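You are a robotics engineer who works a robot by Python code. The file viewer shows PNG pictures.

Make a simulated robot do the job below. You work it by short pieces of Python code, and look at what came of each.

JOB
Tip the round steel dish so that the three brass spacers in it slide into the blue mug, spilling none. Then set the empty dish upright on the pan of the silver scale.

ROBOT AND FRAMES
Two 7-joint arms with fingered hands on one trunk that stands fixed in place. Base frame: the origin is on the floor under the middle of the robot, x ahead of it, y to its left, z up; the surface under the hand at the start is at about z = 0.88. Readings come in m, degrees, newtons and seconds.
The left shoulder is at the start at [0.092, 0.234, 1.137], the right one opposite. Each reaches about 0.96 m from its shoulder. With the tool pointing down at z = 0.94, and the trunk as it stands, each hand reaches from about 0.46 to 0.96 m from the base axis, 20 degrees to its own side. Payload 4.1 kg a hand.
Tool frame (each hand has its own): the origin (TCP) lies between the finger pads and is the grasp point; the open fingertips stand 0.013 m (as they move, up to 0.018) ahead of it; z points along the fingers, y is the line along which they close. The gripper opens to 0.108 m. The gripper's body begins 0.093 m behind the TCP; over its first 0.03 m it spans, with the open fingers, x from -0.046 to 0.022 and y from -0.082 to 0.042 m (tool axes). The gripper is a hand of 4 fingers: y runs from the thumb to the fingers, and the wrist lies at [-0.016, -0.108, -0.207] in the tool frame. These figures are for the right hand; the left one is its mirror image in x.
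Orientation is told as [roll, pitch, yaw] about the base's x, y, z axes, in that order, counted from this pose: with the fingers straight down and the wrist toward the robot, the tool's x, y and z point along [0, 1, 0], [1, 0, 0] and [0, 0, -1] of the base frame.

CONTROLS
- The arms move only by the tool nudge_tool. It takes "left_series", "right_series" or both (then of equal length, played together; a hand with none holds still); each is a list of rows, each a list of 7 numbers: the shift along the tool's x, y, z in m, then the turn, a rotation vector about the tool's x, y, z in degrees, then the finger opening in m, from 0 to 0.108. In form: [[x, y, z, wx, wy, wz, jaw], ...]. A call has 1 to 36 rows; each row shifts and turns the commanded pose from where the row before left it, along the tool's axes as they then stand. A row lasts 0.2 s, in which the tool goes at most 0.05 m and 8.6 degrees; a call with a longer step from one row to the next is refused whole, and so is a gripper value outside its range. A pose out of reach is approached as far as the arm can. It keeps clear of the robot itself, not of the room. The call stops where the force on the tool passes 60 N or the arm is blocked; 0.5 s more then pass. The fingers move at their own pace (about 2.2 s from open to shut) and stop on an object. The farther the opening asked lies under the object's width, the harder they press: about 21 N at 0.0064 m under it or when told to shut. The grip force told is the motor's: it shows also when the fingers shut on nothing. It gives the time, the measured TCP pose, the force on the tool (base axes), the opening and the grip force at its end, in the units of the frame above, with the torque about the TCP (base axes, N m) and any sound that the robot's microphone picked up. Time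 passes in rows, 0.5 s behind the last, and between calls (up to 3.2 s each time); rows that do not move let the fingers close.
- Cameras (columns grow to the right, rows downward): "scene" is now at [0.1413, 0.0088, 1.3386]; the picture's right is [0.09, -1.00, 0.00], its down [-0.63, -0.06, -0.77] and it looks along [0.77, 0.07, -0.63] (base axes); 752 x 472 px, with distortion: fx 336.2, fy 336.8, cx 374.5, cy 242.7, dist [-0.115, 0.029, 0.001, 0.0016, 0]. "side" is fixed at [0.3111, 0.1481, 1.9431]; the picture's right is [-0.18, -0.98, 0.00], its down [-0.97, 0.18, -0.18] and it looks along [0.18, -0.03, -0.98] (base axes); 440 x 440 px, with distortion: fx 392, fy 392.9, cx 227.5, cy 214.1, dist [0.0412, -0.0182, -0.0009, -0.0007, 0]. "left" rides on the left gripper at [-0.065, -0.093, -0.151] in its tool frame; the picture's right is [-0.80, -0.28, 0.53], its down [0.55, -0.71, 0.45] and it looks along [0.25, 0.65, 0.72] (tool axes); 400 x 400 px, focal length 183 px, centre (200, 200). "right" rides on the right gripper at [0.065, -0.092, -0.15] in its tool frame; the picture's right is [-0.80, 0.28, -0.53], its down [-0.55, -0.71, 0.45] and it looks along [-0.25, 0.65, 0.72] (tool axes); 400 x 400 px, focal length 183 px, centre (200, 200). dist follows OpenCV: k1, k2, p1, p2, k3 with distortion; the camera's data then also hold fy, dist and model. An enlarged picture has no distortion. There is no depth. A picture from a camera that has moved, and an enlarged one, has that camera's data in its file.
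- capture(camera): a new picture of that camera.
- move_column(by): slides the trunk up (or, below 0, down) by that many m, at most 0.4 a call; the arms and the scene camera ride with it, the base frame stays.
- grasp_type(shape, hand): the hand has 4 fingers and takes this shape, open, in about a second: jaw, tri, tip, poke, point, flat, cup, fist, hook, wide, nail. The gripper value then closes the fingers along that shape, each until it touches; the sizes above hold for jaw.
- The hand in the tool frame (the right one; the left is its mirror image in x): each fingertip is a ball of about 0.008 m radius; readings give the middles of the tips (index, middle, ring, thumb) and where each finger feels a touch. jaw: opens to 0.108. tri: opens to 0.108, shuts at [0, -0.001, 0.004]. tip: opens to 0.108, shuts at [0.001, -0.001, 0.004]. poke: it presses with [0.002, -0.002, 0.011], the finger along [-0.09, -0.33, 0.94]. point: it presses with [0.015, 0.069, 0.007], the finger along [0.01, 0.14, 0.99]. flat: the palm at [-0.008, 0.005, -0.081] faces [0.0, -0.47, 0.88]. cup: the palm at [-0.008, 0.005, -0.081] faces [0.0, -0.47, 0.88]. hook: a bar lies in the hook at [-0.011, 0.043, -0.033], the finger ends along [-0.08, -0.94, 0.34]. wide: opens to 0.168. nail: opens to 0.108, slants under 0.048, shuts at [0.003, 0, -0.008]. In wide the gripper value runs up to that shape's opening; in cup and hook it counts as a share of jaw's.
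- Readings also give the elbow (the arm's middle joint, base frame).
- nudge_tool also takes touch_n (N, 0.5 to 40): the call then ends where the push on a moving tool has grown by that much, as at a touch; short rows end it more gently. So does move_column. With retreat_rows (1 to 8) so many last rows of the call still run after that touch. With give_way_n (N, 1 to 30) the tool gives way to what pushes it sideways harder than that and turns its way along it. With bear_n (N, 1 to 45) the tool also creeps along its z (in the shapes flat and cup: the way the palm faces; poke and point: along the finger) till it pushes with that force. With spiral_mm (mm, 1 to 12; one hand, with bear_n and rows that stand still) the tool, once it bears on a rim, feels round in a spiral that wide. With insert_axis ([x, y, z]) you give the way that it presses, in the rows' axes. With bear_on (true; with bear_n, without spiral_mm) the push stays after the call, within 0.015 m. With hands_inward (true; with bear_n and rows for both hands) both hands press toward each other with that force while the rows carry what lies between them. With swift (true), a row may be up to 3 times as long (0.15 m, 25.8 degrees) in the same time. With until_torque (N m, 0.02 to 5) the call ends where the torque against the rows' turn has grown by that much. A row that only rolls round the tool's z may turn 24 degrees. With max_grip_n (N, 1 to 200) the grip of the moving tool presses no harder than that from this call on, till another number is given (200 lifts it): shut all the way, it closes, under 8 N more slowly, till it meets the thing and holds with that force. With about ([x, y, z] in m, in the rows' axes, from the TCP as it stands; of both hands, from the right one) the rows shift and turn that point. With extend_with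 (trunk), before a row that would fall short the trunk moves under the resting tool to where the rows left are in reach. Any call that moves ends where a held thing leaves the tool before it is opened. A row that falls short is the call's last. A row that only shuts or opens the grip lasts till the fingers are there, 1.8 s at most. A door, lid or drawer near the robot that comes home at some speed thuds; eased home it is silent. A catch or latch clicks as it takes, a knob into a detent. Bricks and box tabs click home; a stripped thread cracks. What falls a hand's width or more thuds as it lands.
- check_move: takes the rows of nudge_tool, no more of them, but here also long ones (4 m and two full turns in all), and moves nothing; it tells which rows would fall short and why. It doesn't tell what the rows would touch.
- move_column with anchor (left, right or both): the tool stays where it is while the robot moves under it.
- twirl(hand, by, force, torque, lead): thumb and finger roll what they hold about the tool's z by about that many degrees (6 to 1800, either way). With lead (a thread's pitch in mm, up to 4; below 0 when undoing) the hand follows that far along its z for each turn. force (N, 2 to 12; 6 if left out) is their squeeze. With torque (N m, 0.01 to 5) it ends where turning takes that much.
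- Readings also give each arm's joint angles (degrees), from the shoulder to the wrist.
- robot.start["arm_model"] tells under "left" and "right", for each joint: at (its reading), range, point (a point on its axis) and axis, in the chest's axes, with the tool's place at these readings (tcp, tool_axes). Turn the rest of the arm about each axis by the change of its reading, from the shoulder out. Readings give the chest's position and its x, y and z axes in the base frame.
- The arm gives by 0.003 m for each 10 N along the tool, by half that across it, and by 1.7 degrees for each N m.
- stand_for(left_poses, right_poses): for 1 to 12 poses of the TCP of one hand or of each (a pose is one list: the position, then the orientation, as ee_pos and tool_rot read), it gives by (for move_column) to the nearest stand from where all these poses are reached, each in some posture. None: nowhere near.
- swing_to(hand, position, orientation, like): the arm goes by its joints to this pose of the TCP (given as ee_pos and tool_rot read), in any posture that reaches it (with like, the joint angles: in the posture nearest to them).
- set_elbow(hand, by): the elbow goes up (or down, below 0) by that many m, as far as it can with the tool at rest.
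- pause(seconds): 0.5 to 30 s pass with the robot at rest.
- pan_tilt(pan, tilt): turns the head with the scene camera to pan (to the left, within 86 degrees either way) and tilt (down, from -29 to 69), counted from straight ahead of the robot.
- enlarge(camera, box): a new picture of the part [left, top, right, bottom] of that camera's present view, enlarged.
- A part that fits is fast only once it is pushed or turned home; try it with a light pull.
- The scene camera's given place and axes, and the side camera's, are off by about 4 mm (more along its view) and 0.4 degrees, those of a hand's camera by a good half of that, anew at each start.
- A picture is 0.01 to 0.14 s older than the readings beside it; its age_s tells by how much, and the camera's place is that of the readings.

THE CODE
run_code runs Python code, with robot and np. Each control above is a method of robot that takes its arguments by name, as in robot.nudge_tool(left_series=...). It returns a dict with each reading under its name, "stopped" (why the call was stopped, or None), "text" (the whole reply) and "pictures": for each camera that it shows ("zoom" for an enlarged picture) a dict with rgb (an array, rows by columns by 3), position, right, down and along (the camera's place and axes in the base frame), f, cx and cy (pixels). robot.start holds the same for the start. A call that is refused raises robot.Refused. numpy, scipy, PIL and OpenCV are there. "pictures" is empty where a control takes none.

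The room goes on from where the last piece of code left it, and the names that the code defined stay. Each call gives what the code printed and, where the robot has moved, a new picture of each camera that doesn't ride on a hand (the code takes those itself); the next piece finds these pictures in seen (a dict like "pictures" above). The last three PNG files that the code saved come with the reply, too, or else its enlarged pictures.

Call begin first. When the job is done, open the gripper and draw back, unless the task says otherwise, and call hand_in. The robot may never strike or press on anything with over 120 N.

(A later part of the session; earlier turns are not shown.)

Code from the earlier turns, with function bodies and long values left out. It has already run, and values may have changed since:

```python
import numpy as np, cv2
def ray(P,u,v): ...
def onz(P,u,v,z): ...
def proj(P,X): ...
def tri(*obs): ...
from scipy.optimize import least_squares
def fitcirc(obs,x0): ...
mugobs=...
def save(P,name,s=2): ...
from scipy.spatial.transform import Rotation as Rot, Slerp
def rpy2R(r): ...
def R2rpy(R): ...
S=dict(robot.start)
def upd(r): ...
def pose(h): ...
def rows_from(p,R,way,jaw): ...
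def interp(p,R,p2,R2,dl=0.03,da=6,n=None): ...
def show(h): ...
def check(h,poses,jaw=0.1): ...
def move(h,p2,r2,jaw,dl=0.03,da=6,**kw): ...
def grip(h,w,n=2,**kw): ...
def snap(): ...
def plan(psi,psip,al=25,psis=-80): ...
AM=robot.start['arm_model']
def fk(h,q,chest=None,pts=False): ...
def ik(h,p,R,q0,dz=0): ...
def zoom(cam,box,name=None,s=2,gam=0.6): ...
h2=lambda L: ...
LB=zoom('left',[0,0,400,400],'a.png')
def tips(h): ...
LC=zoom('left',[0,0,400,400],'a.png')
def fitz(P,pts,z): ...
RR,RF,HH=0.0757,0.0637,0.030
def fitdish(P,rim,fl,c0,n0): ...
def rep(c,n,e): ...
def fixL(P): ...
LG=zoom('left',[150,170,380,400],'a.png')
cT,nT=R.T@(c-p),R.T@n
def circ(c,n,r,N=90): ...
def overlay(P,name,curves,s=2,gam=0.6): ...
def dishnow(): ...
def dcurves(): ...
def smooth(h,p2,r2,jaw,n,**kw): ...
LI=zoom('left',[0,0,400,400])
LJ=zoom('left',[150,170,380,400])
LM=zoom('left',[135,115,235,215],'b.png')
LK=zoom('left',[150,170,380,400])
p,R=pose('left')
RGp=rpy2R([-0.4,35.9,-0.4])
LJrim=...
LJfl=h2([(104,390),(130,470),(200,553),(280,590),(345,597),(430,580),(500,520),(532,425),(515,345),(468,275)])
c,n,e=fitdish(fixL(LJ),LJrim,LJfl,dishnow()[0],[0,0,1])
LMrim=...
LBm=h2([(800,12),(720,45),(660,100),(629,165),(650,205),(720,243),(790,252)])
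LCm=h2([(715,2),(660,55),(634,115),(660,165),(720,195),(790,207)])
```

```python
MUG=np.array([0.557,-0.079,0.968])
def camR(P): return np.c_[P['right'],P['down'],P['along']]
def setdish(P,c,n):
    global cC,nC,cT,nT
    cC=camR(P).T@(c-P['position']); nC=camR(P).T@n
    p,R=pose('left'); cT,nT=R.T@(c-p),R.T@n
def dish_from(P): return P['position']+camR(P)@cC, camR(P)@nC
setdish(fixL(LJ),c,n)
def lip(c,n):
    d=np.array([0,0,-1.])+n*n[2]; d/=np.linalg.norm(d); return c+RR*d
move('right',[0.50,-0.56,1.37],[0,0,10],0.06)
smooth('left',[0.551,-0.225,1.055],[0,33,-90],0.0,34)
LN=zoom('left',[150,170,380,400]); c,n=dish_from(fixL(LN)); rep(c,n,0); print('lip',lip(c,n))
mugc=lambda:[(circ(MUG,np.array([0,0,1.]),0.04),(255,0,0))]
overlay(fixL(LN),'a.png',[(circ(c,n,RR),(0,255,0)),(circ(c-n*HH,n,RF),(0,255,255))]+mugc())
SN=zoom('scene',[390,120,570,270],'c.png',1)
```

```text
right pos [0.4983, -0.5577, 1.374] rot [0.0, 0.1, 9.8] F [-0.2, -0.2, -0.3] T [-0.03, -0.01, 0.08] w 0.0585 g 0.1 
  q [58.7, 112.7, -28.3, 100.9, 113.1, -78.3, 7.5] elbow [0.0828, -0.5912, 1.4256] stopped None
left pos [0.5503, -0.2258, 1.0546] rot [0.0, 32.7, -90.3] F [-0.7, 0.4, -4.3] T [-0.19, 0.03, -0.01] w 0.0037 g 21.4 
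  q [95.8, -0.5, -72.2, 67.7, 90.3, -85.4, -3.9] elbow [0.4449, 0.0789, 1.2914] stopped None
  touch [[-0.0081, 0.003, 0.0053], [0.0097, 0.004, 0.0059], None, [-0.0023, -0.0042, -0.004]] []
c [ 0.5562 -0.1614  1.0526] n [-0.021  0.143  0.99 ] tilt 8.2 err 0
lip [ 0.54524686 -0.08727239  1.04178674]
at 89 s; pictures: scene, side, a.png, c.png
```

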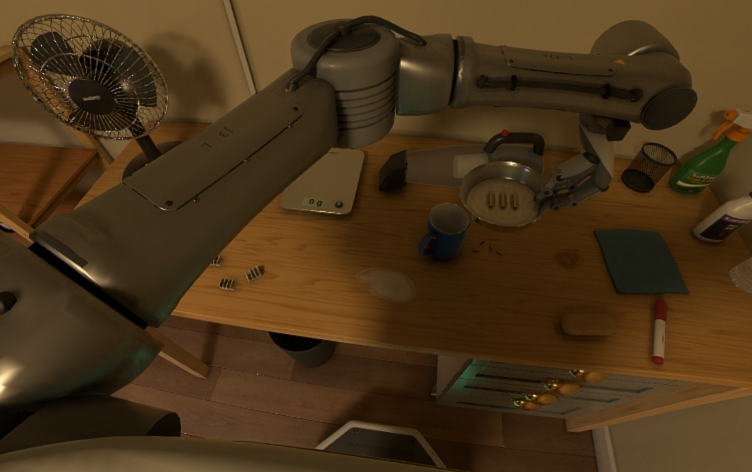

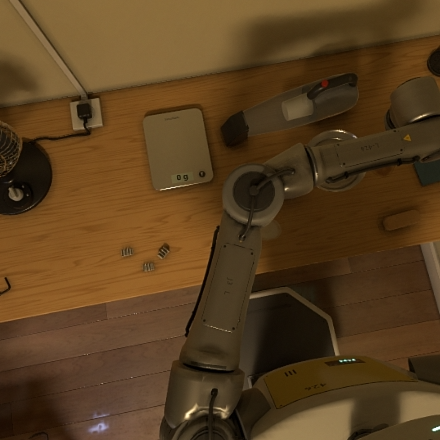

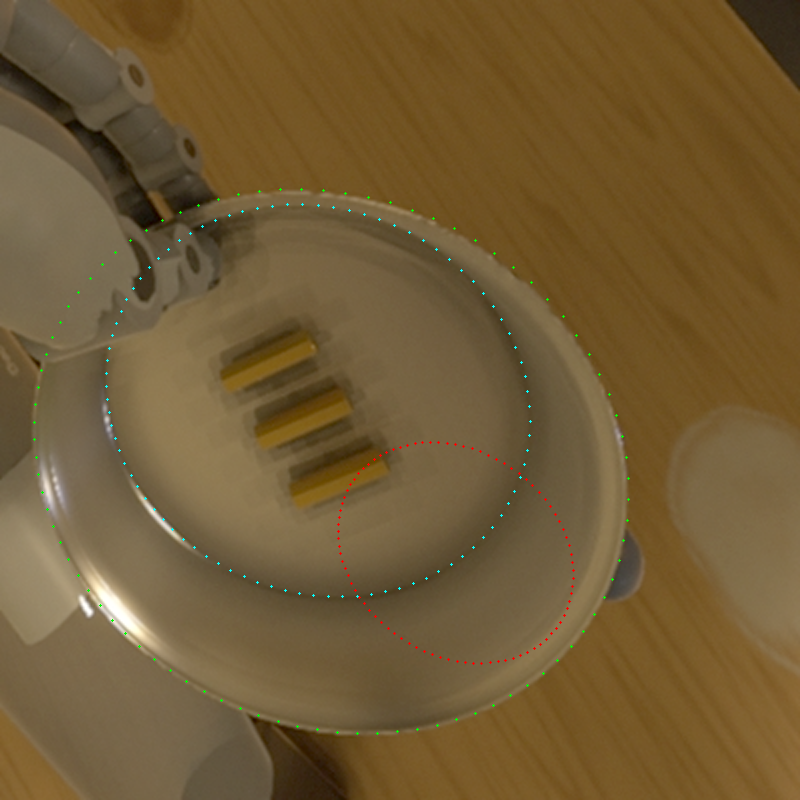

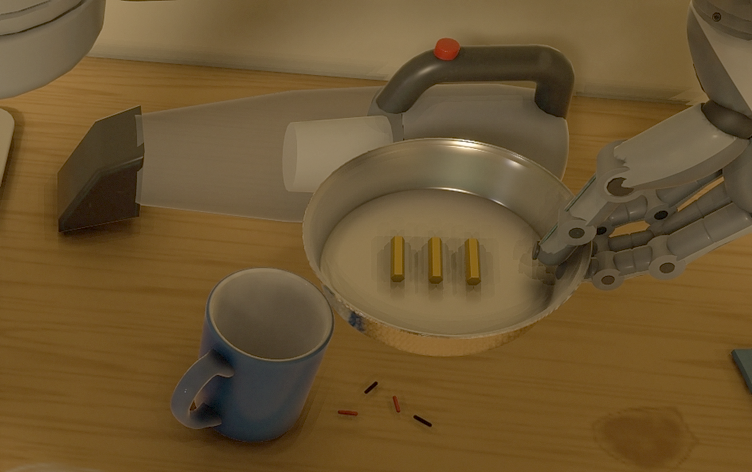

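```python
setdish(fixL(LN),c,n)
def lipY(c,n):
    d=np.cross(n,[1,0,0.]); d/=np.linalg.norm(d); return c+RR*d
def tiltof(n): return np.degrees(np.arctan2(n[1],n[2]))
def pour_rows(phi,Lt,nrows):
    p,R=pose('left'); c,n=p+R@cT,R@nT; L0=lipY(c,n); dphi=phi-tiltof(n); Lt=np.array(Lt)
    t=np.arange(1,nrows+1)/nrows; t=0.5*t+0.5*(0.5-0.5*np.cos(np.pi*t)); way=[]
    for s in t:
        Q=Rot.from_rotvec([-np.radians(dphi*s),0,0]).as_matrix()
        way.append((L0+(Lt-L0)*s+Q@(p-L0),Q@R))
    return rows_from(p,R,way,0.0),L0,way
def pour(phi,Lt,nrows,**kw):
    rows,L0,way=pour_rows(phi,Lt,nrows)
    ck=robot.check_move(left_series=rows)
    if 'every row is in reach' not in ck['text']: print(ck['text']); return
    r=upd(robot.nudge_tool(left_series=rows,**kw)); show('left')
    print('  touch',r.get('left_touch'),{k:v for k,v in r.items() if 'sound' in k or 'hear' in k}, r['text'].split('\n')[-1]); return r
def look(box=[390,110,570,270]):
    global LP,SP
    LP=fixL(zoom('left',[150,170,380,400])); c,n=dish_from(LP); print('model tilt',round(tiltof(n),1),'n',np.round(n,3),'lip',np.round(lipY(c,n),4))
    overlay(LP,'a.png',[(circ(c,n,RR),(0,255,0)),(circ(c-n*HH,n,RF),(0,255,255))]+mugc())
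    SP=zoom('scene',box,'c.png',1)
print(lipY(c,n))
pour(35,[0.557,-0.094,1.015],30)
look()
```

```text
[ 0.556181   -0.08647401  1.04176101]
left pos [0.5508, -0.2132, 1.0892] rot [0.0, 6.3, -90.4] F [-0.4, 0.0, -3.0] T [-0.16, 0.0, 0.01] w 0.004 g 21.0 
  q [85.5, 16.1, -64.1, 92.3, 85.1, -68.0, 0.9] elbow [0.4733, 0.2045, 1.2626] stopped None
  touch [[-0.0075, 0.002, 0.004], [0.0102, 0.0037, 0.006], None, [-0.0015, -0.0035, -0.0038]] {} head pan, tilt: [7.9, 55.0]
model tilt 34.7 n [-0.017  0.569  0.822] lip [ 0.5565 -0.0937  1.0149]
at 96 s; pictures: scene, side, a.png, c.png
```

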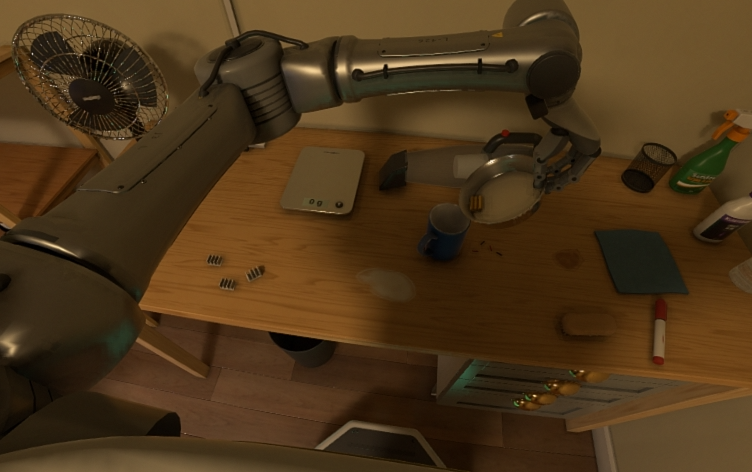

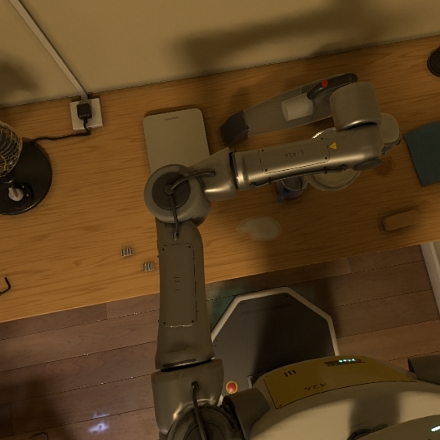

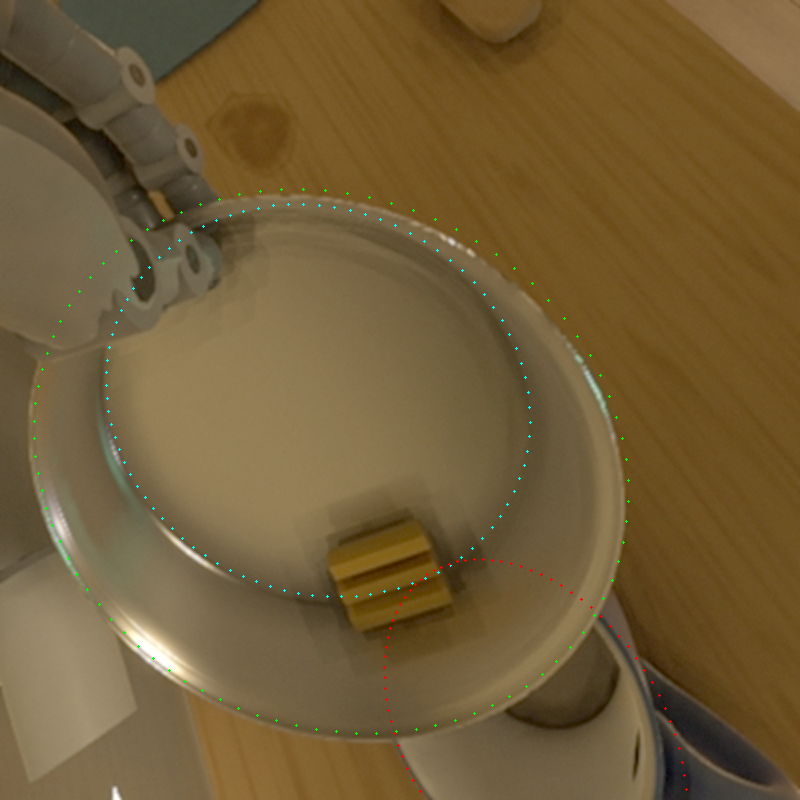

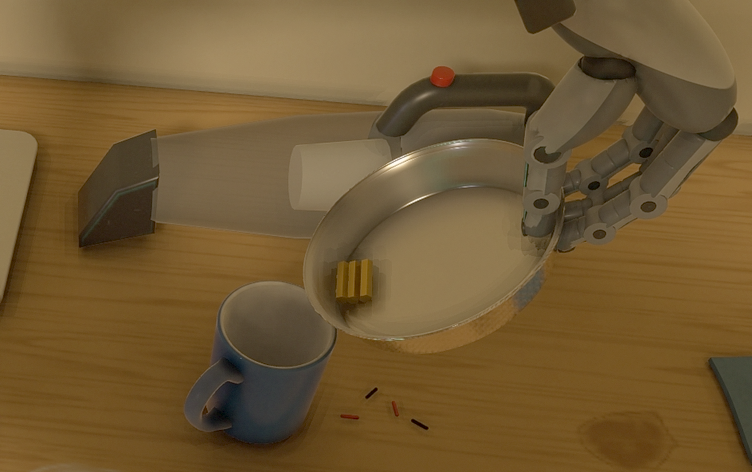

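```python
pour(55,[0.557,-0.094,0.997],22)
look([390,120,540,270])
```

```text
left pos [0.5506, -0.1789, 1.1062] rot [0.2, -14.1, -90.5] F [0.1, 0.2, -3.0] T [-0.13, 0.02, 0.01] w 0.0039 g 21.2 
  q [72.5, 26.2, -56.7, 106.1, 81.0, -54.8, -1.9] elbow [0.4618, 0.2954, 1.1985] stopped None
  touch [[-0.008, 0.0022, 0.0038], [0.01, 0.0038, 0.0066], None, [-0.0025, -0.003, -0.0013]] {} head pan, tilt: [7.9, 55.0]
model tilt 55.0 n [-0.02   0.82   0.573] lip [ 0.5567 -0.0945  0.9948]
at 101 s; pictures: scene, side, a.png, c.png
```

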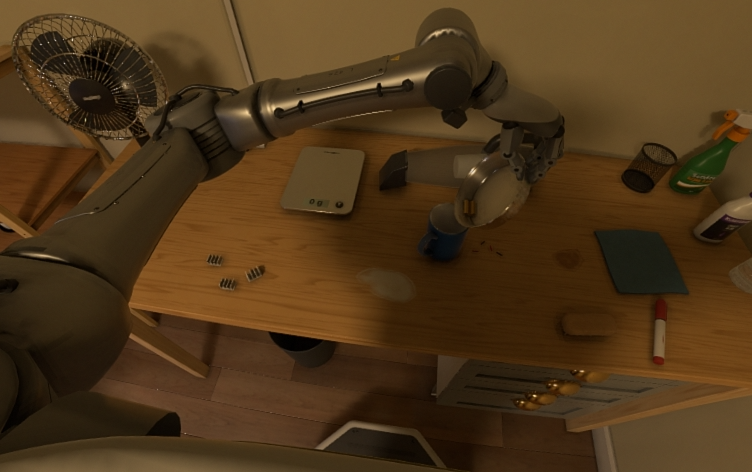

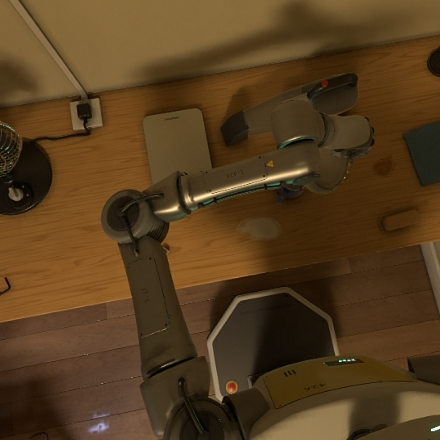

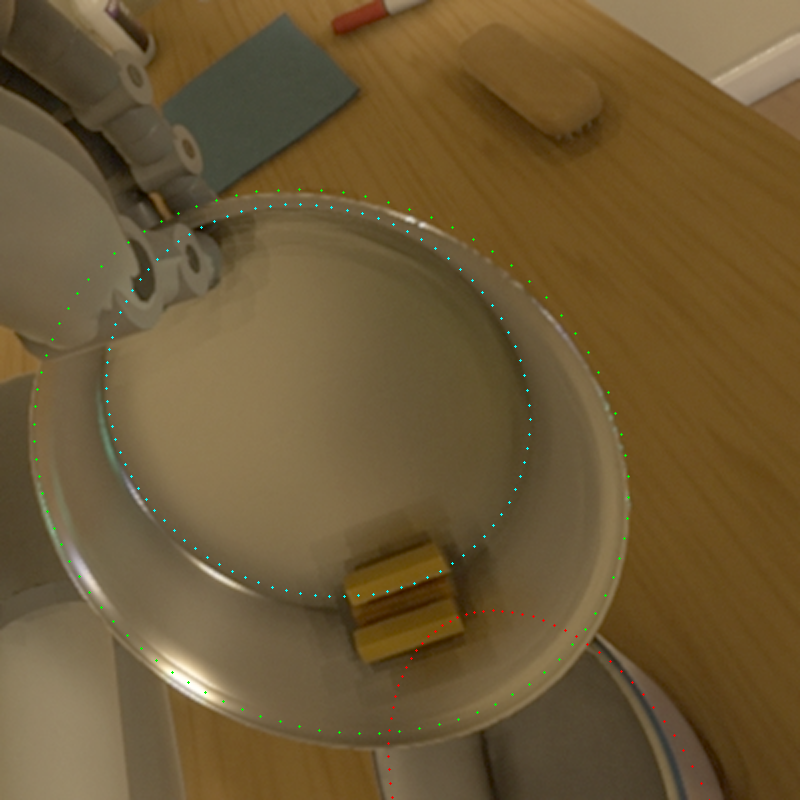

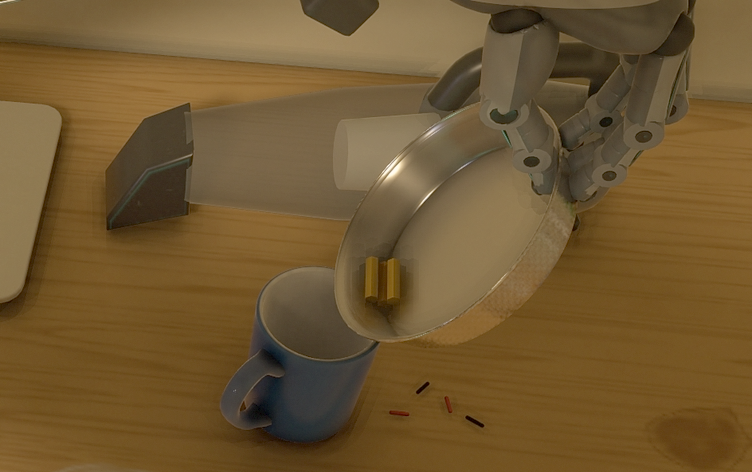

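```python
rim=h2([(300,192),(220,202),(165,222),(38,365),(29,430),(50,540),(110,632),(200,705),(290,740),(380,748),(490,720),(580,645),(628,505),(605,400),(545,306),(460,238),(380,204)])
fl=h2([(98,395),(125,482),(200,565),(280,602),(510,525),(529,435),(510,350),(468,282)])
c,n,e=fitdish(LP,rim,fl,dish_from(LP)[0],dish_from(LP)[1]); rep(c,n,e); setdish(LP,c,n); print(tiltof(n),'lip',lipY(c,n),'lowest',lip(c,n))
mr=h2([(374,752),(385,798),(597,637),(640,682),(670,740),(685,795)])
for z in (0.964,0.968,0.972):
    X=np.array([onz(LP,u,v,z)[:2] for u,v in mr]); s=least_squares(lambda p:np.hypot(*(X-p).T)-0.04,MUG[:2]); print(z,s.x,np.round(s.fun*1000,1))
print('spacer ends',[np.round(onz(LP,u/2,v/2,0.996),4) for u,v in [(360,648),(459,617)]])
# scene: dish and mug in one picture
srim=[(334,290),(345,235),(385,175),(440,125),(350,328),(395,343),(450,325),(500,288),(545,230)]
cs,ns,e=fitdish(SP,srim,[(388,270),(410,215),(450,172),(492,150)],c,n); rep(cs,ns,e); print('scene lip',lipY(cs,ns))
smr=[(255,312),(275,279),(315,267),(270,342),(320,362),(360,355)]
for z in (0.955,0.96,0.968): print(z,fitz(SP,smr,z))
print('tri spacer', tri((LP,409/2,633/2),(SP,372,280)))
print('tips in scene',proj(SP,tips('left')))
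```

```text
c [ 0.5581 -0.1361  1.0581] n [-0.022  0.809  0.588] tilt 54.0 err 0.56
53.97190647028908 lip [ 0.55805092 -0.09158533  0.99691285] lowest [ 0.55685423 -0.09161194  0.99690519]
0.964 [ 0.55919516 -0.08937656] [ 0.8  0.6 -0.4  1.   0.7 -0. ]
0.968 [ 0.55833853 -0.0886486 ] [ 0.  -0.2 -0.7  0.7  0.2 -0.5]
0.972 [ 0.55749023 -0.08773376] [-0.7 -1.1 -0.9  0.3 -0.2 -1.1]
spacer ends [array([ 0.5806, -0.1146,  0.996 ]), array([ 0.5494, -0.1129,  0.996 ])]
c [ 0.5602 -0.1311  1.0422] n [-0.039  0.803  0.595] tilt 53.5 err 2.11
scene lip [ 0.56023496 -0.08598654  0.98140226]
0.955 (array([ 0.5566, -0.0791,  0.0395]), 0.76)
0.96 (array([ 0.5524, -0.0783,  0.0391]), 0.76)
0.968 (array([ 0.5457, -0.077 ,  0.0385]), 0.74)
tri spacer [ 0.57083786 -0.11340008  0.97721032]
tips in scene [[581.62154585 171.49409969]
 [582.96489336 147.23481854]
 [571.27820125 121.51554385]
 [552.48879735 162.3615536 ]]
at 101 s; pictures: none, as the robot has not moved
```

```python
pour(72,[0.5535,-0.100,0.982],22)
look([390,120,540,270])
```

```text
left pos [0.5457, -0.1511, 1.1133] rot [0.3, -32.3, -90.3] F [-1.2, -0.7, -3.6] T [-0.05, 0.0, 0.01] w 0.0039 g 20.5 
  q [59.5, 31.3, -49.8, 113.2, 82.8, -42.4, -10.6] elbow [0.4242, 0.356, 1.1327] stopped None
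  touch [[-0.0073, 0.002, 0.0033], [0.0101, 0.0025, 0.0051], None, [-0.0015, -0.0021, -0.0005]] {} head pan, tilt: [7.9, 55.0]
model tilt 72.2 n [-0.024  0.952  0.306] lip [ 0.5529 -0.1012  0.9796]
at 106 s; pictures: scene, side, a.png, c.png
```

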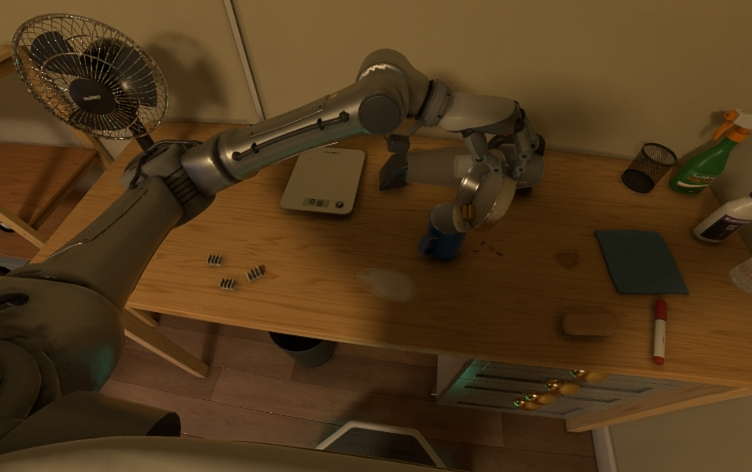

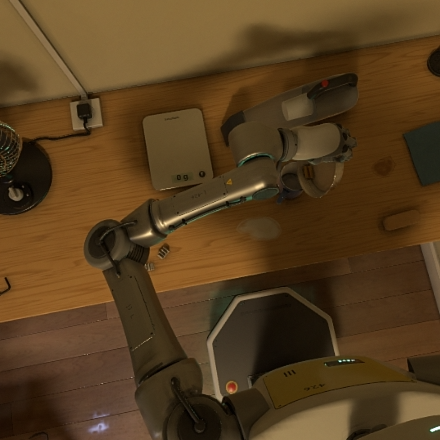

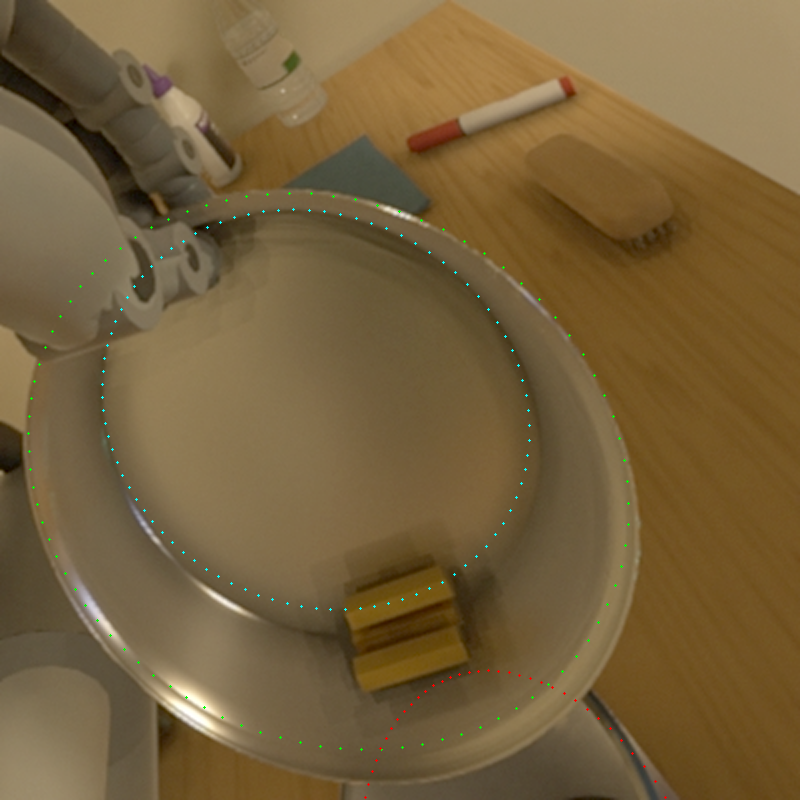

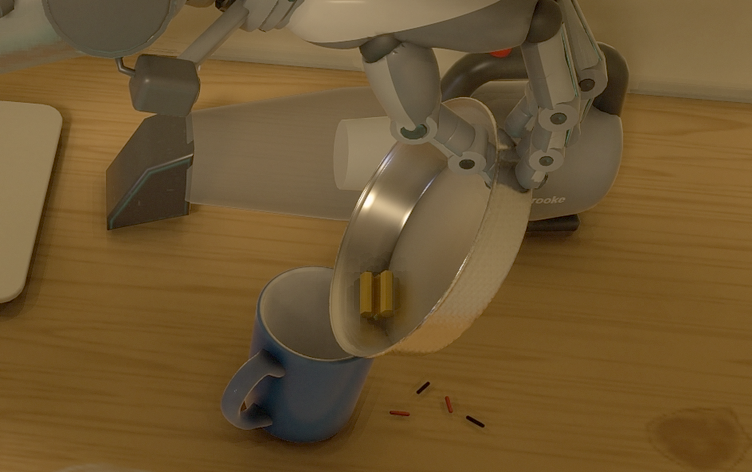

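```python
rim=h2([(290,188),(220,197),(165,217),(35,365),(24,440),(45,550),(100,645),(190,730),(290,772),(380,783),(490,759),(585,685),(641,535),(620,420),(555,315),(460,238),(380,202)])
fl=h2([(102,420),(135,510),(200,585),(280,626),(510,555),(538,455),(520,360),(468,283)])
c,n,e=fitdish(LP,rim,fl,dish_from(LP)[0],dish_from(LP)[1]); rep(c,n,e); setdish(LP,c,n); print(tiltof(n),'lip',lipY(c,n),'lowest',lip(c,n))
mr=h2([(342,792),(591,689),(630,738),(660,795)])
for z in (0.964,0.968,0.972):
    X=np.array([onz(LP,u,v,z)[:2] for u,v in mr]); s=least_squares(lambda p:np.hypot(*(X-p).T)-0.04,MUG[:2]); print(z,s.x,np.round(s.fun*1000,1))
print('spacer ends',[np.round(onz(LP,u/2,v/2,lipY(c,n)[2]+0.005),4) for u,v in [(360,676),(464,645)]])
TP=zoom('side',[265,135,355,225],'b.png',2)
overlay(TP,'a.png',[(circ(c,n,RR),(0,255,0))]+mugc())
```

```text
c [ 0.5524 -0.1207  1.054 ] n [-0.031  0.929  0.369] tilt 68.4 err 0.35
68.36535771744335 lip [ 0.55243077 -0.09281509  0.98365809] lowest [ 0.55150628 -0.09284366  0.98365284]
0.964 [ 0.55967609 -0.09393462] [ 1.2 -0.5  0.4  1.2]
0.968 [ 0.55866761 -0.09084935] [ 0.5 -0.3  0.2  0.6]
0.972 [ 0.55763391 -0.08759043] [ 0. -0.  0. -0.]
spacer ends [array([ 0.5756, -0.1154,  0.9887]), array([ 0.5442, -0.1136,  0.9887])]
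at 106 s; pictures: b.png, a.png
```

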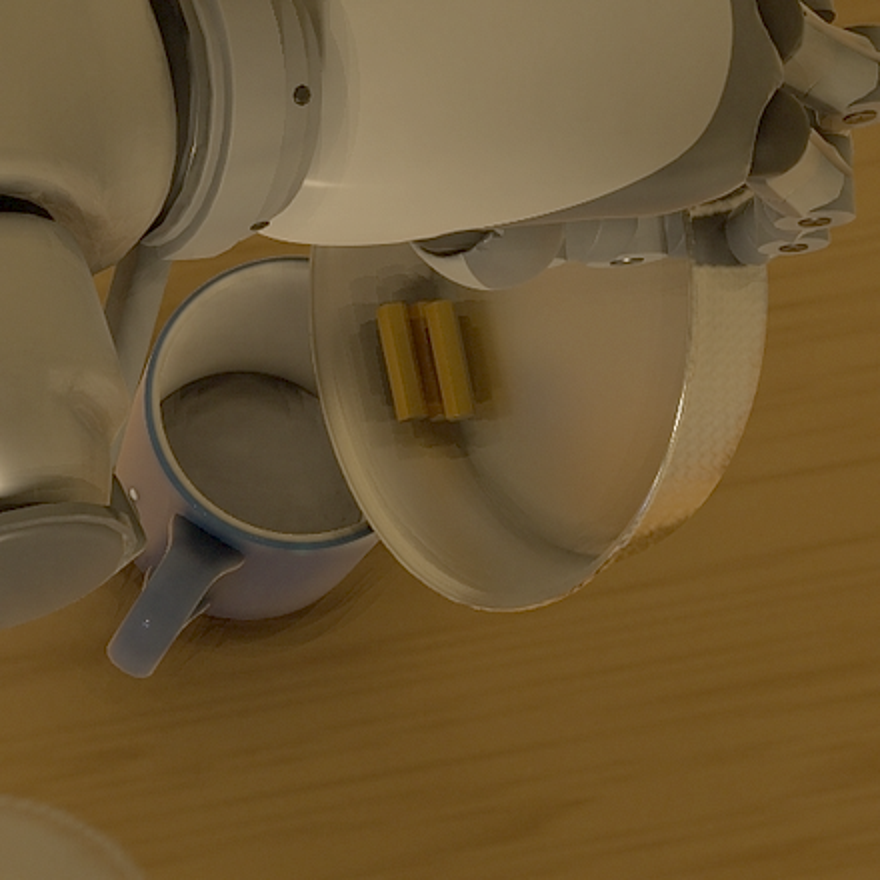

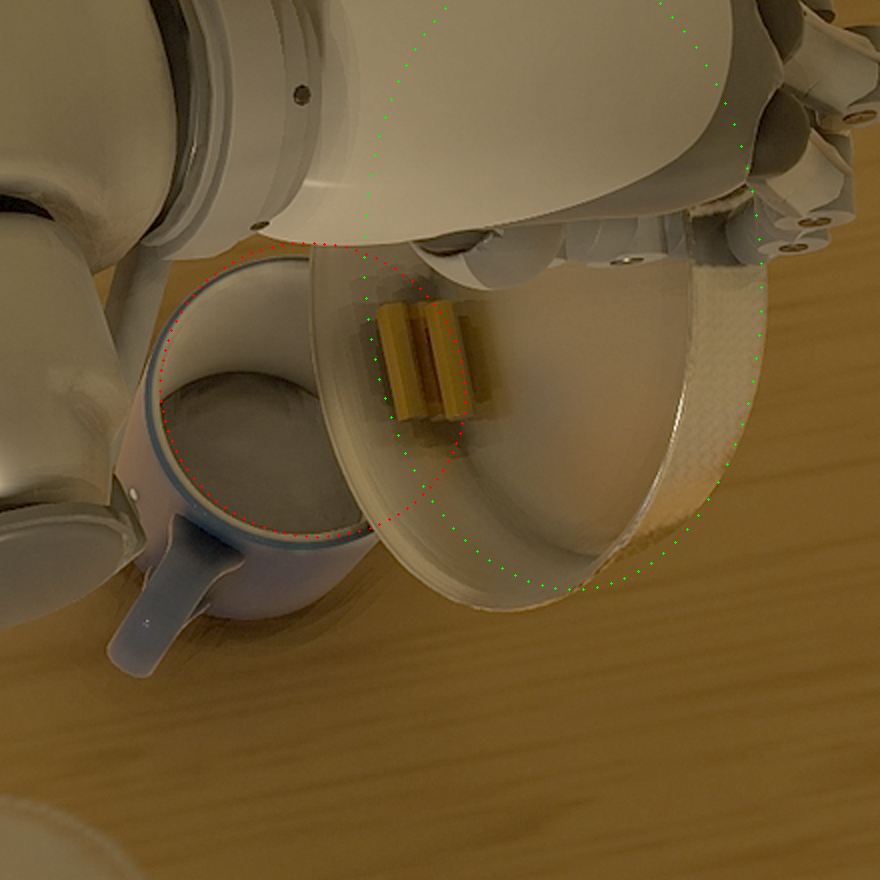

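```python
pour(69,[0.5522,-0.104,0.982],6)
pour(83,[0.5522,-0.111,0.979],22)
look([390,120,540,270])
TP=zoom('side',[265,135,355,225],'b.png',2)
```

```text
left pos [0.5465, -0.1604, 1.1106] rot [0.4, -32.8, -90.3] F [-0.9, 0.5, -3.0] T [-0.02, 0.01, 0.01] w 0.0037 g 21.2 
  q [59.5, 30.1, -50.1, 112.4, 82.0, -41.9, -10.5] elbow [0.4248, 0.3492, 1.131] stopped None
  touch [[-0.0081, 0.0013, 0.0046], [0.0104, 0.0032, 0.0051], None, [-0.0025, -0.0019, 0.0011]] {} head pan, tilt: [7.9, 55.0]
left pos [0.5438, -0.134, 1.1222] rot [0.6, -47.2, -90.6] F [0.3, 1.0, -3.6] T [-0.03, 0.02, 0.02] w 0.0039 g 21.4 
  q [49.7, 31.6, -42.8, 114.4, 93.6, -34.9, -26.2] elbow [0.3885, 0.3742, 1.0825] stopped None
  touch [[-0.0091, 0.001, 0.0036], [0.0101, 0.0034, 0.0051], None, [-0.0024, -0.0018, 0.0008]] {} head pan, tilt: [7.9, 55.0]
model tilt 83.3 n [-0.028  0.993  0.117] lip [ 0.5529 -0.1111  0.9809]
at 112 s; pictures: scene, side, a.png, c.png, b.png
```

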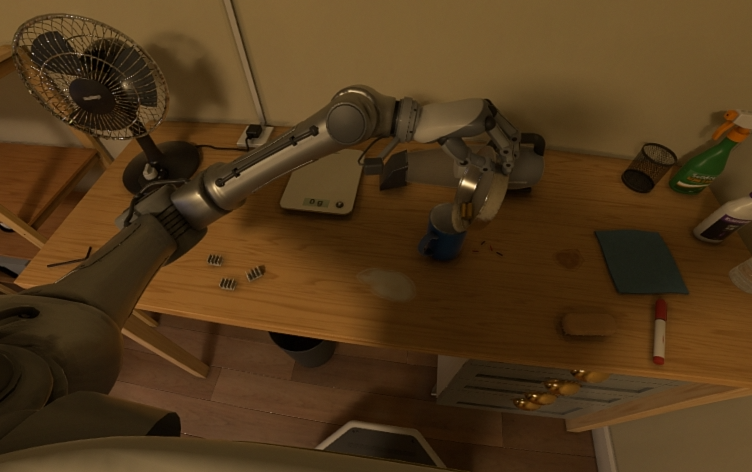

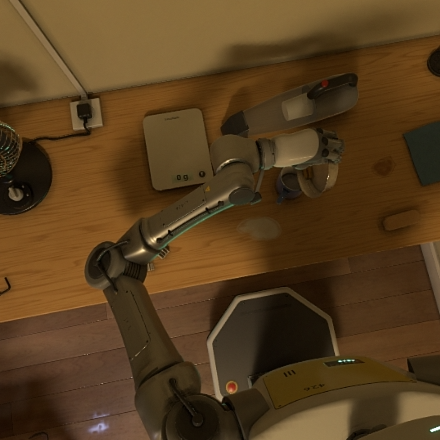

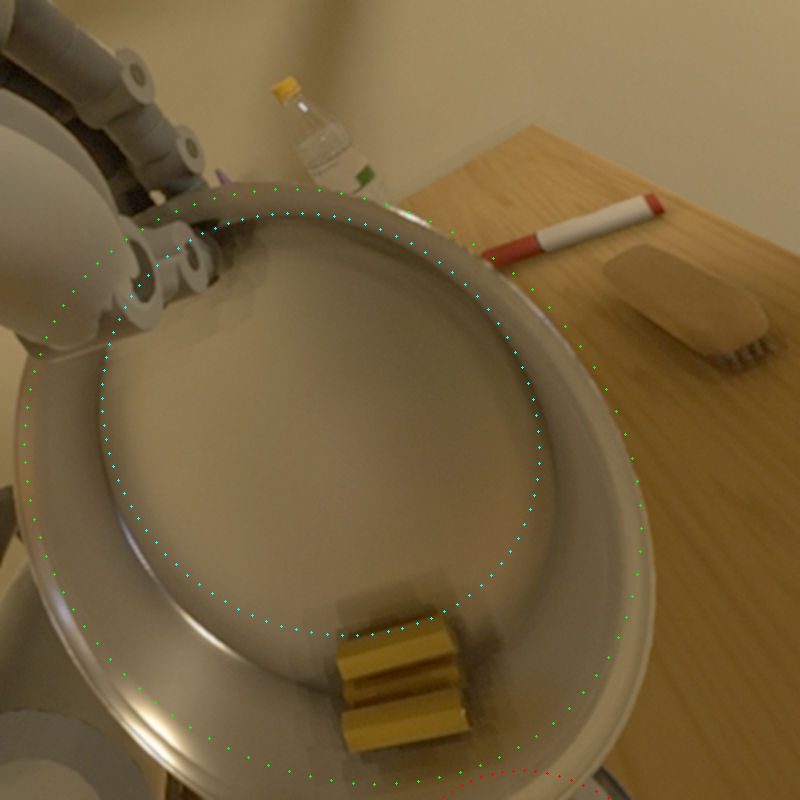

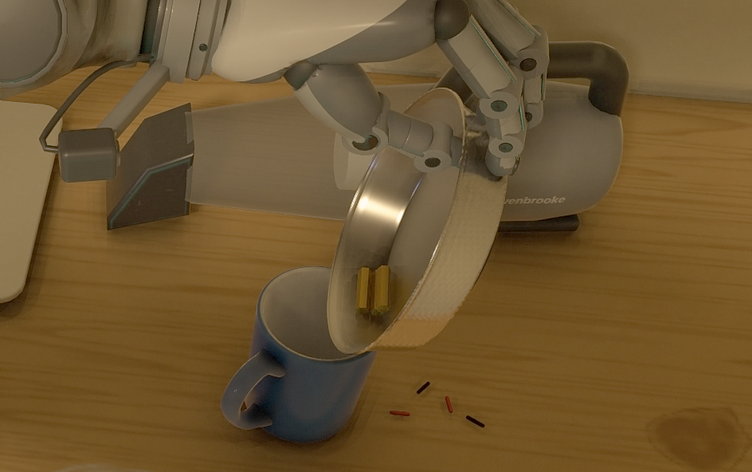

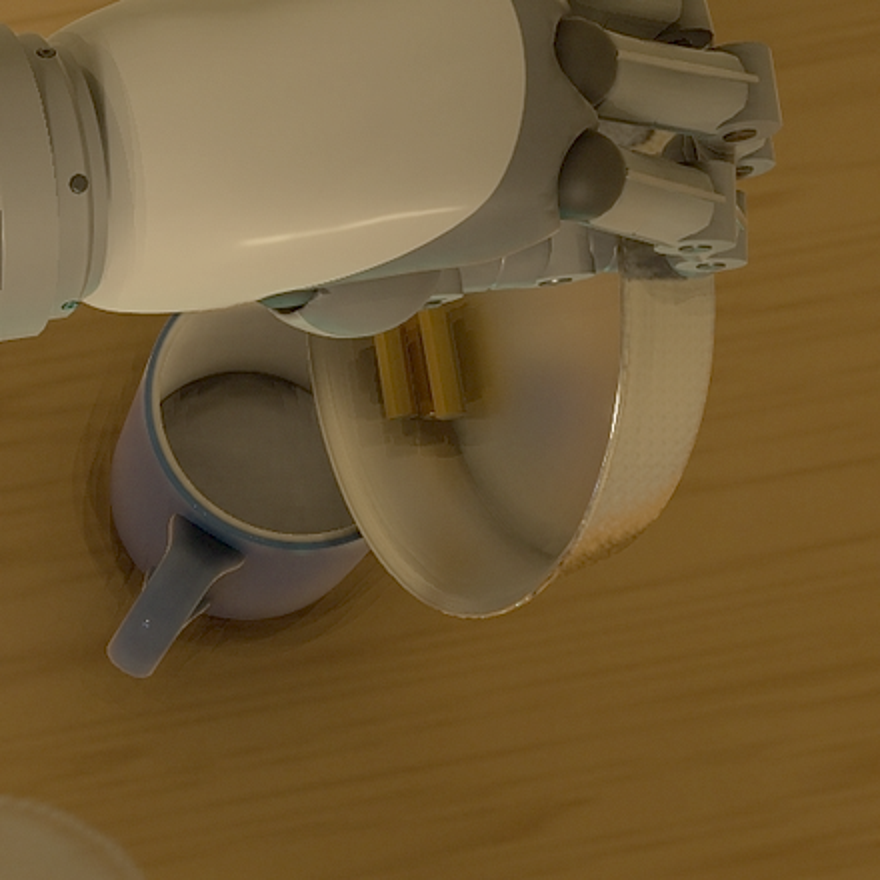

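```python
rim=h2([(270,181),(220,186),(165,203),(24,365),(14,450),(35,570),(90,680),(180,785),(570,795),(620,735),(656,590),(635,455),(565,335),(470,242),(380,200)])
fl=h2([(102,450),(130,540),(200,630),(270,675),(535,575),(552,480),(530,375),(470,286)])
c,n,e=fitdish(LP,rim,fl,dish_from(LP)[0],dish_from(LP)[1]); rep(c,n,e); setdish(LP,c,n); print(tiltof(n),'lip',lipY(c,n),'lowest',lip(c,n))
print('spacer ends',[np.round(onz(LP,u/2,v/2,lipY(c,n)[2]+0.008),4) for u,v in [(347,733),(464,712)]])
def sidefit(TP,pts,c,n):
    # rim-only fit of y shift of the lip in the overhead picture
    L=lipY(c,n); X=np.array([onz(TP,u/2,v/2,L[2]) for u,v in pts]); return X
print(sidefit(TP,[(312,365)],c,n), onz(TP,298/2,403/2,0.968))
```

```text
c [ 0.554  -0.1124  1.061 ] n [-0.012  0.961  0.277] tilt 73.9 err 0.71
73.94408834788592 lip [ 0.55400157 -0.09144461  0.98825799] lowest [ 0.55373083 -0.09144798  0.98825753]
spacer ends [array([ 0.5787, -0.1145,  0.9963]), array([ 0.5469, -0.11  ,  0.9963])]
[[ 0.55807788 -0.07550948  0.98825799]] [ 0.55387271 -0.07443389  0.968     ]
at 112 s; pictures: none, as the robot has not moved
```

```python
pour(74,[0.5525,-0.105,0.981],8)
pour(85,[0.5525,-0.114,0.978],20)
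look([390,120,540,270])
TP=zoom('side',[265,135,355,225],'b.png',2)
```

```text
left pos [0.5439, -0.147, 1.1149] rot [0.5, -47.1, -90.8] F [0.6, 0.1, -3.9] T [-0.01, 0.01, 0.01] w 0.0038 g 21.0 
  q [49.9, 30.1, -43.9, 113.3, 92.2, -34.4, -26.1] elbow [0.3892, 0.3626, 1.0766] stopped None
  touch [[-0.0082, 0.0012, 0.0026], [0.0101, 0.0022, 0.0049], None, [-0.0025, -0.0024, 0.0008]] {} head pan, tilt: [7.9, 55.0]
left pos [0.5429, -0.1302, 1.1163] rot [0.8, -58.2, -90.8] F [0.1, 0.6, -3.0] T [0.02, -0.01, -0.01] w 0.0039 g 20.8 
  q [41.4, 27.3, -35.9, 112.5, 104.5, -34.6, -42.3] elbow [0.3529, 0.366, 1.0326] stopped None
  touch [[-0.0081, 0.001, 0.0031], [0.0104, 0.0032, 0.0048], None, [-0.0023, -0.0017, 0.0022]] {} head pan, tilt: [7.9, 55.0]
model tilt 84.8 n [-0.015  0.996  0.09 ] lip [ 0.55   -0.114   0.9778]
at 119 s; pictures: scene, side, a.png, c.png, b.png
```

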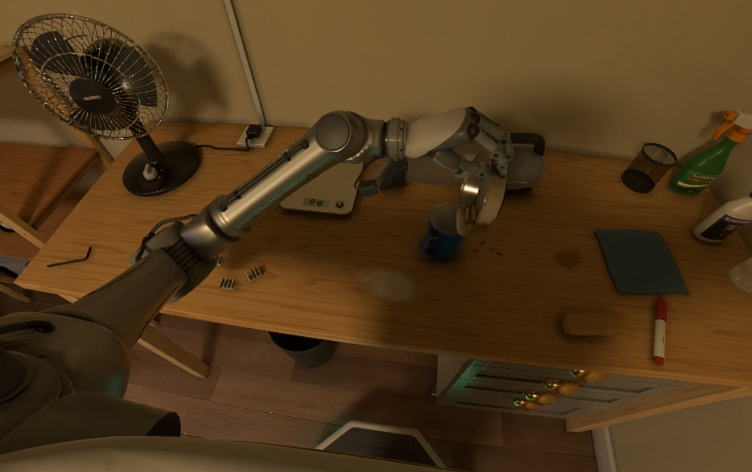

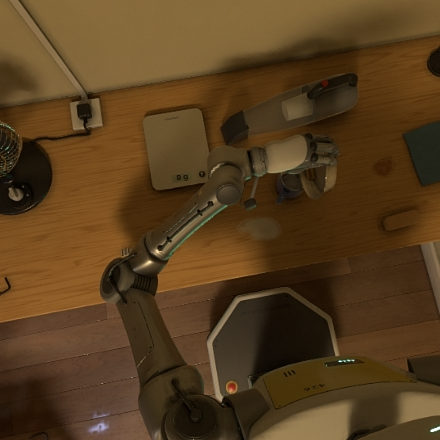

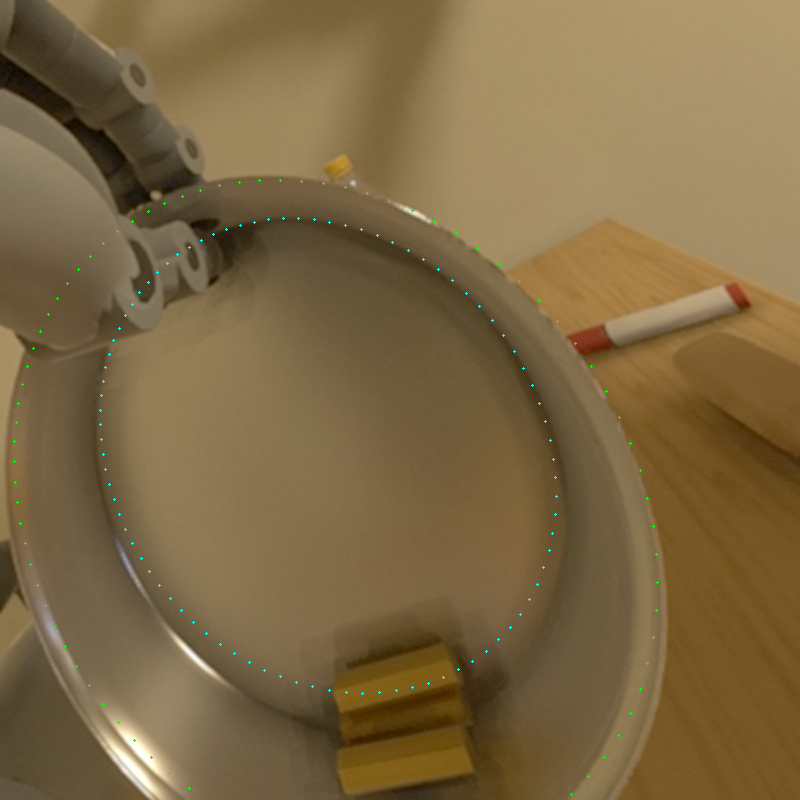

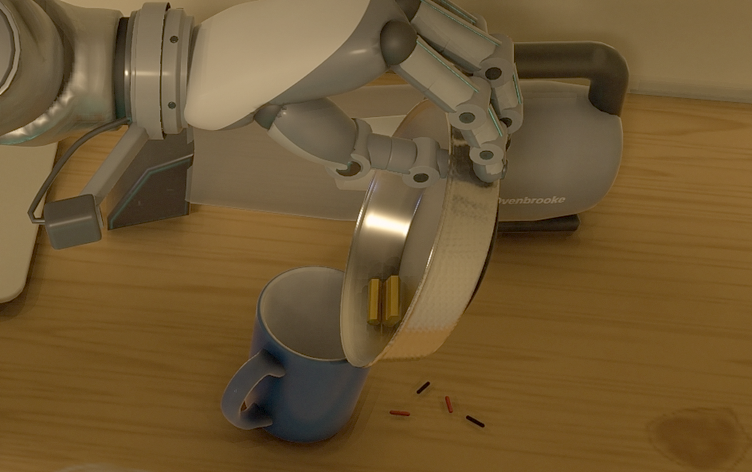

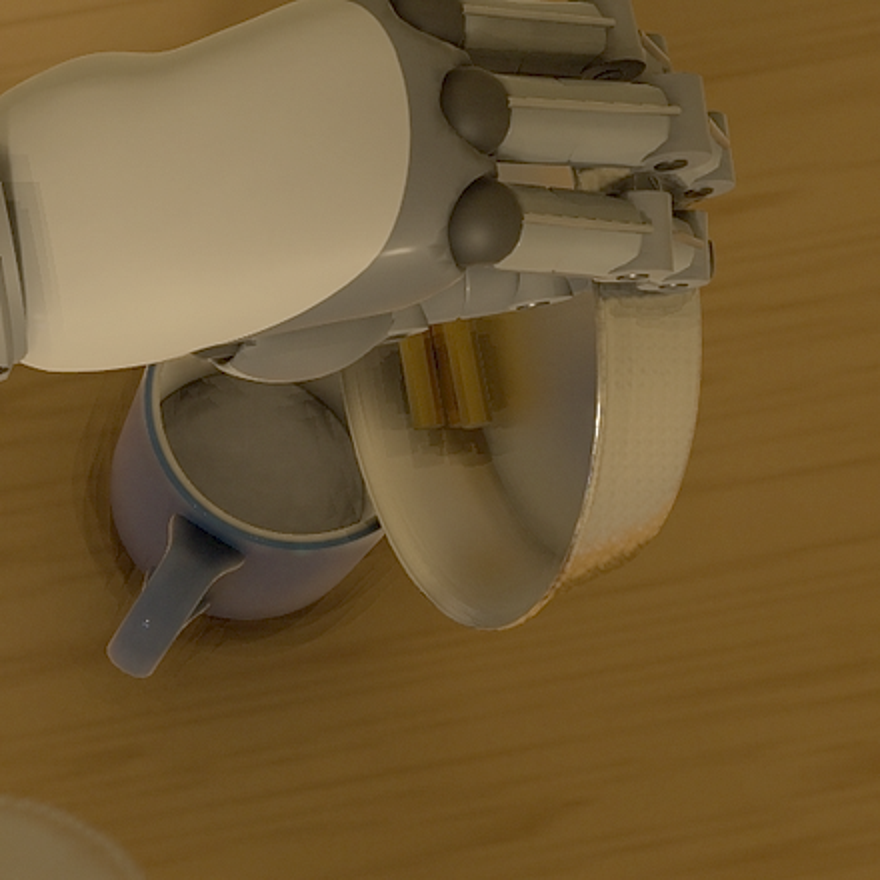

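```python
rim=h2([(260,176),(210,181),(165,196),(18,365),(5,470),(25,600),(70,710),(140,797),(615,795),(650,720),(668,610),(648,480),(575,345),(470,243),(380,198)])
fl=h2([(100,470),(130,570),(200,662),(270,710),(545,610),(562,500),(535,385),(470,290)])
c,n,e=fitdish(LP,rim,fl,dish_from(LP)[0],dish_from(LP)[1]); rep(c,n,e); setdish(LP,c,n); print(tiltof(n),'lip',lipY(c,n),'lowest',lip(c,n))
print('spacer ends',[np.round(onz(LP,u/2,v/2,lipY(c,n)[2]+0.011),4) for u,v in [(340,772),(470,752)]])
def ikz(p,R,q0,ez,dz=0):
    h='left';rg=np.array(AM[h]['range']); cc=np.array(S['chest position'])+[0,0,dz]
    def res(q):
        a,B,P=fk(h,q,cc,True); return np.r_[(a-p)*100,Rot.from_matrix(B@R.T).as_rotvec()*30,(P[3][2]-ez)*10]
    s=least_squares(res,q0,bounds=(rg[:,0],rg[:,1]),max_nfev=80); return s.x,np.abs(s.fun).max()
q=np.array(S['left_joint angles'])
for phi in (tiltof(n),95,110,125):
    _,_,way=pour_rows(phi,[0.5525,-0.115,0.978],1); p,R=way[-1]
    for ez in (0.98,1.04,1.10):
        qq,e=ikz(p,R,q,ez); P=fk('left',qq,None,True)[2]; print(round(phi),ez,np.round(qq),round(e,3),'elb',np.round(P[3],2),'wrist',np.round(P[5],2))
```

```text
c [ 0.5503 -0.1145  1.0558] n [-0.011  0.984  0.18 ] tilt 79.6 err 0.64
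79.61908117986128 lip [ 0.55031793 -0.10090949  0.98138854] lowest [ 0.55016507 -0.10091118  0.98138838]
spacer ends [array([ 0.5745, -0.1225,  0.9924]), array([ 0.5414, -0.117 ,  0.9924])]
80 0.98 [ 35.  14. -25. 110.  93. -49. -40.] 0.0 elb [0.33 0.29 0.98] wrist [0.56 0.09 1.13]
80 1.04 [ 44.  27. -38. 110. 107. -32. -45.] 0.0 elb [0.37 0.36 1.04] wrist [0.56 0.09 1.13]
80 1.1 [ 52.  35. -49. 108. 125. -22. -57.] 0.0 elb [0.39 0.39 1.1 ] wrist [0.56 0.09 1.13]
95 0.98 [ 32.  21. -25. 105. 125. -42. -67.] 0.0 elb [0.31 0.34 0.98] wrist [0.56 0.12 1.07]
95 1.04 [ 41.  31. -38. 102. 151. -34. -86.] 0.0 elb [0.35 0.39 1.04] wrist [0.56 0.12 1.07]
95 1.1 [ 45.  35. -44.  99. 164. -33. -96.] 0.313 elb [0.37 0.4  1.07] wrist [0.56 0.12 1.07]
110 0.98 [ 31.  23. -27.  94. 158. -50. -97.] 0.0 elb [0.3  0.36 0.98] wrist [0.56 0.14 1.01]
110 1.04 [  33.   26.  -31.   93.  164.  -49. -101.] 0.47 elb [0.31 0.37 0.99] wrist [0.56 0.14 1.01]
110 1.1 [  33.   26.  -31.   93.  164.  -49. -101.] 1.065 elb [0.31 0.37 0.99] wrist [0.56 0.14 1.01]
125 0.98 [  26.   15.  -19.   83.  164.  -66. -103.] 0.341 elb [0.27 0.31 0.95] wrist [0.56 0.14 0.94]
125 1.04 [  26.   15.  -19.   83.  164.  -66. -103.] 0.938 elb [0.27 0.31 0.95] wrist [0.56 0.14 0.94]
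125 1.1 [  26.   15.  -19.   83.  164.  -66. -103.] 1.535 elb [0.27 0.31 0.95] wrist [0.56 0.14 0.94]
at 119 s; pictures: none, as the robot has not moved
```

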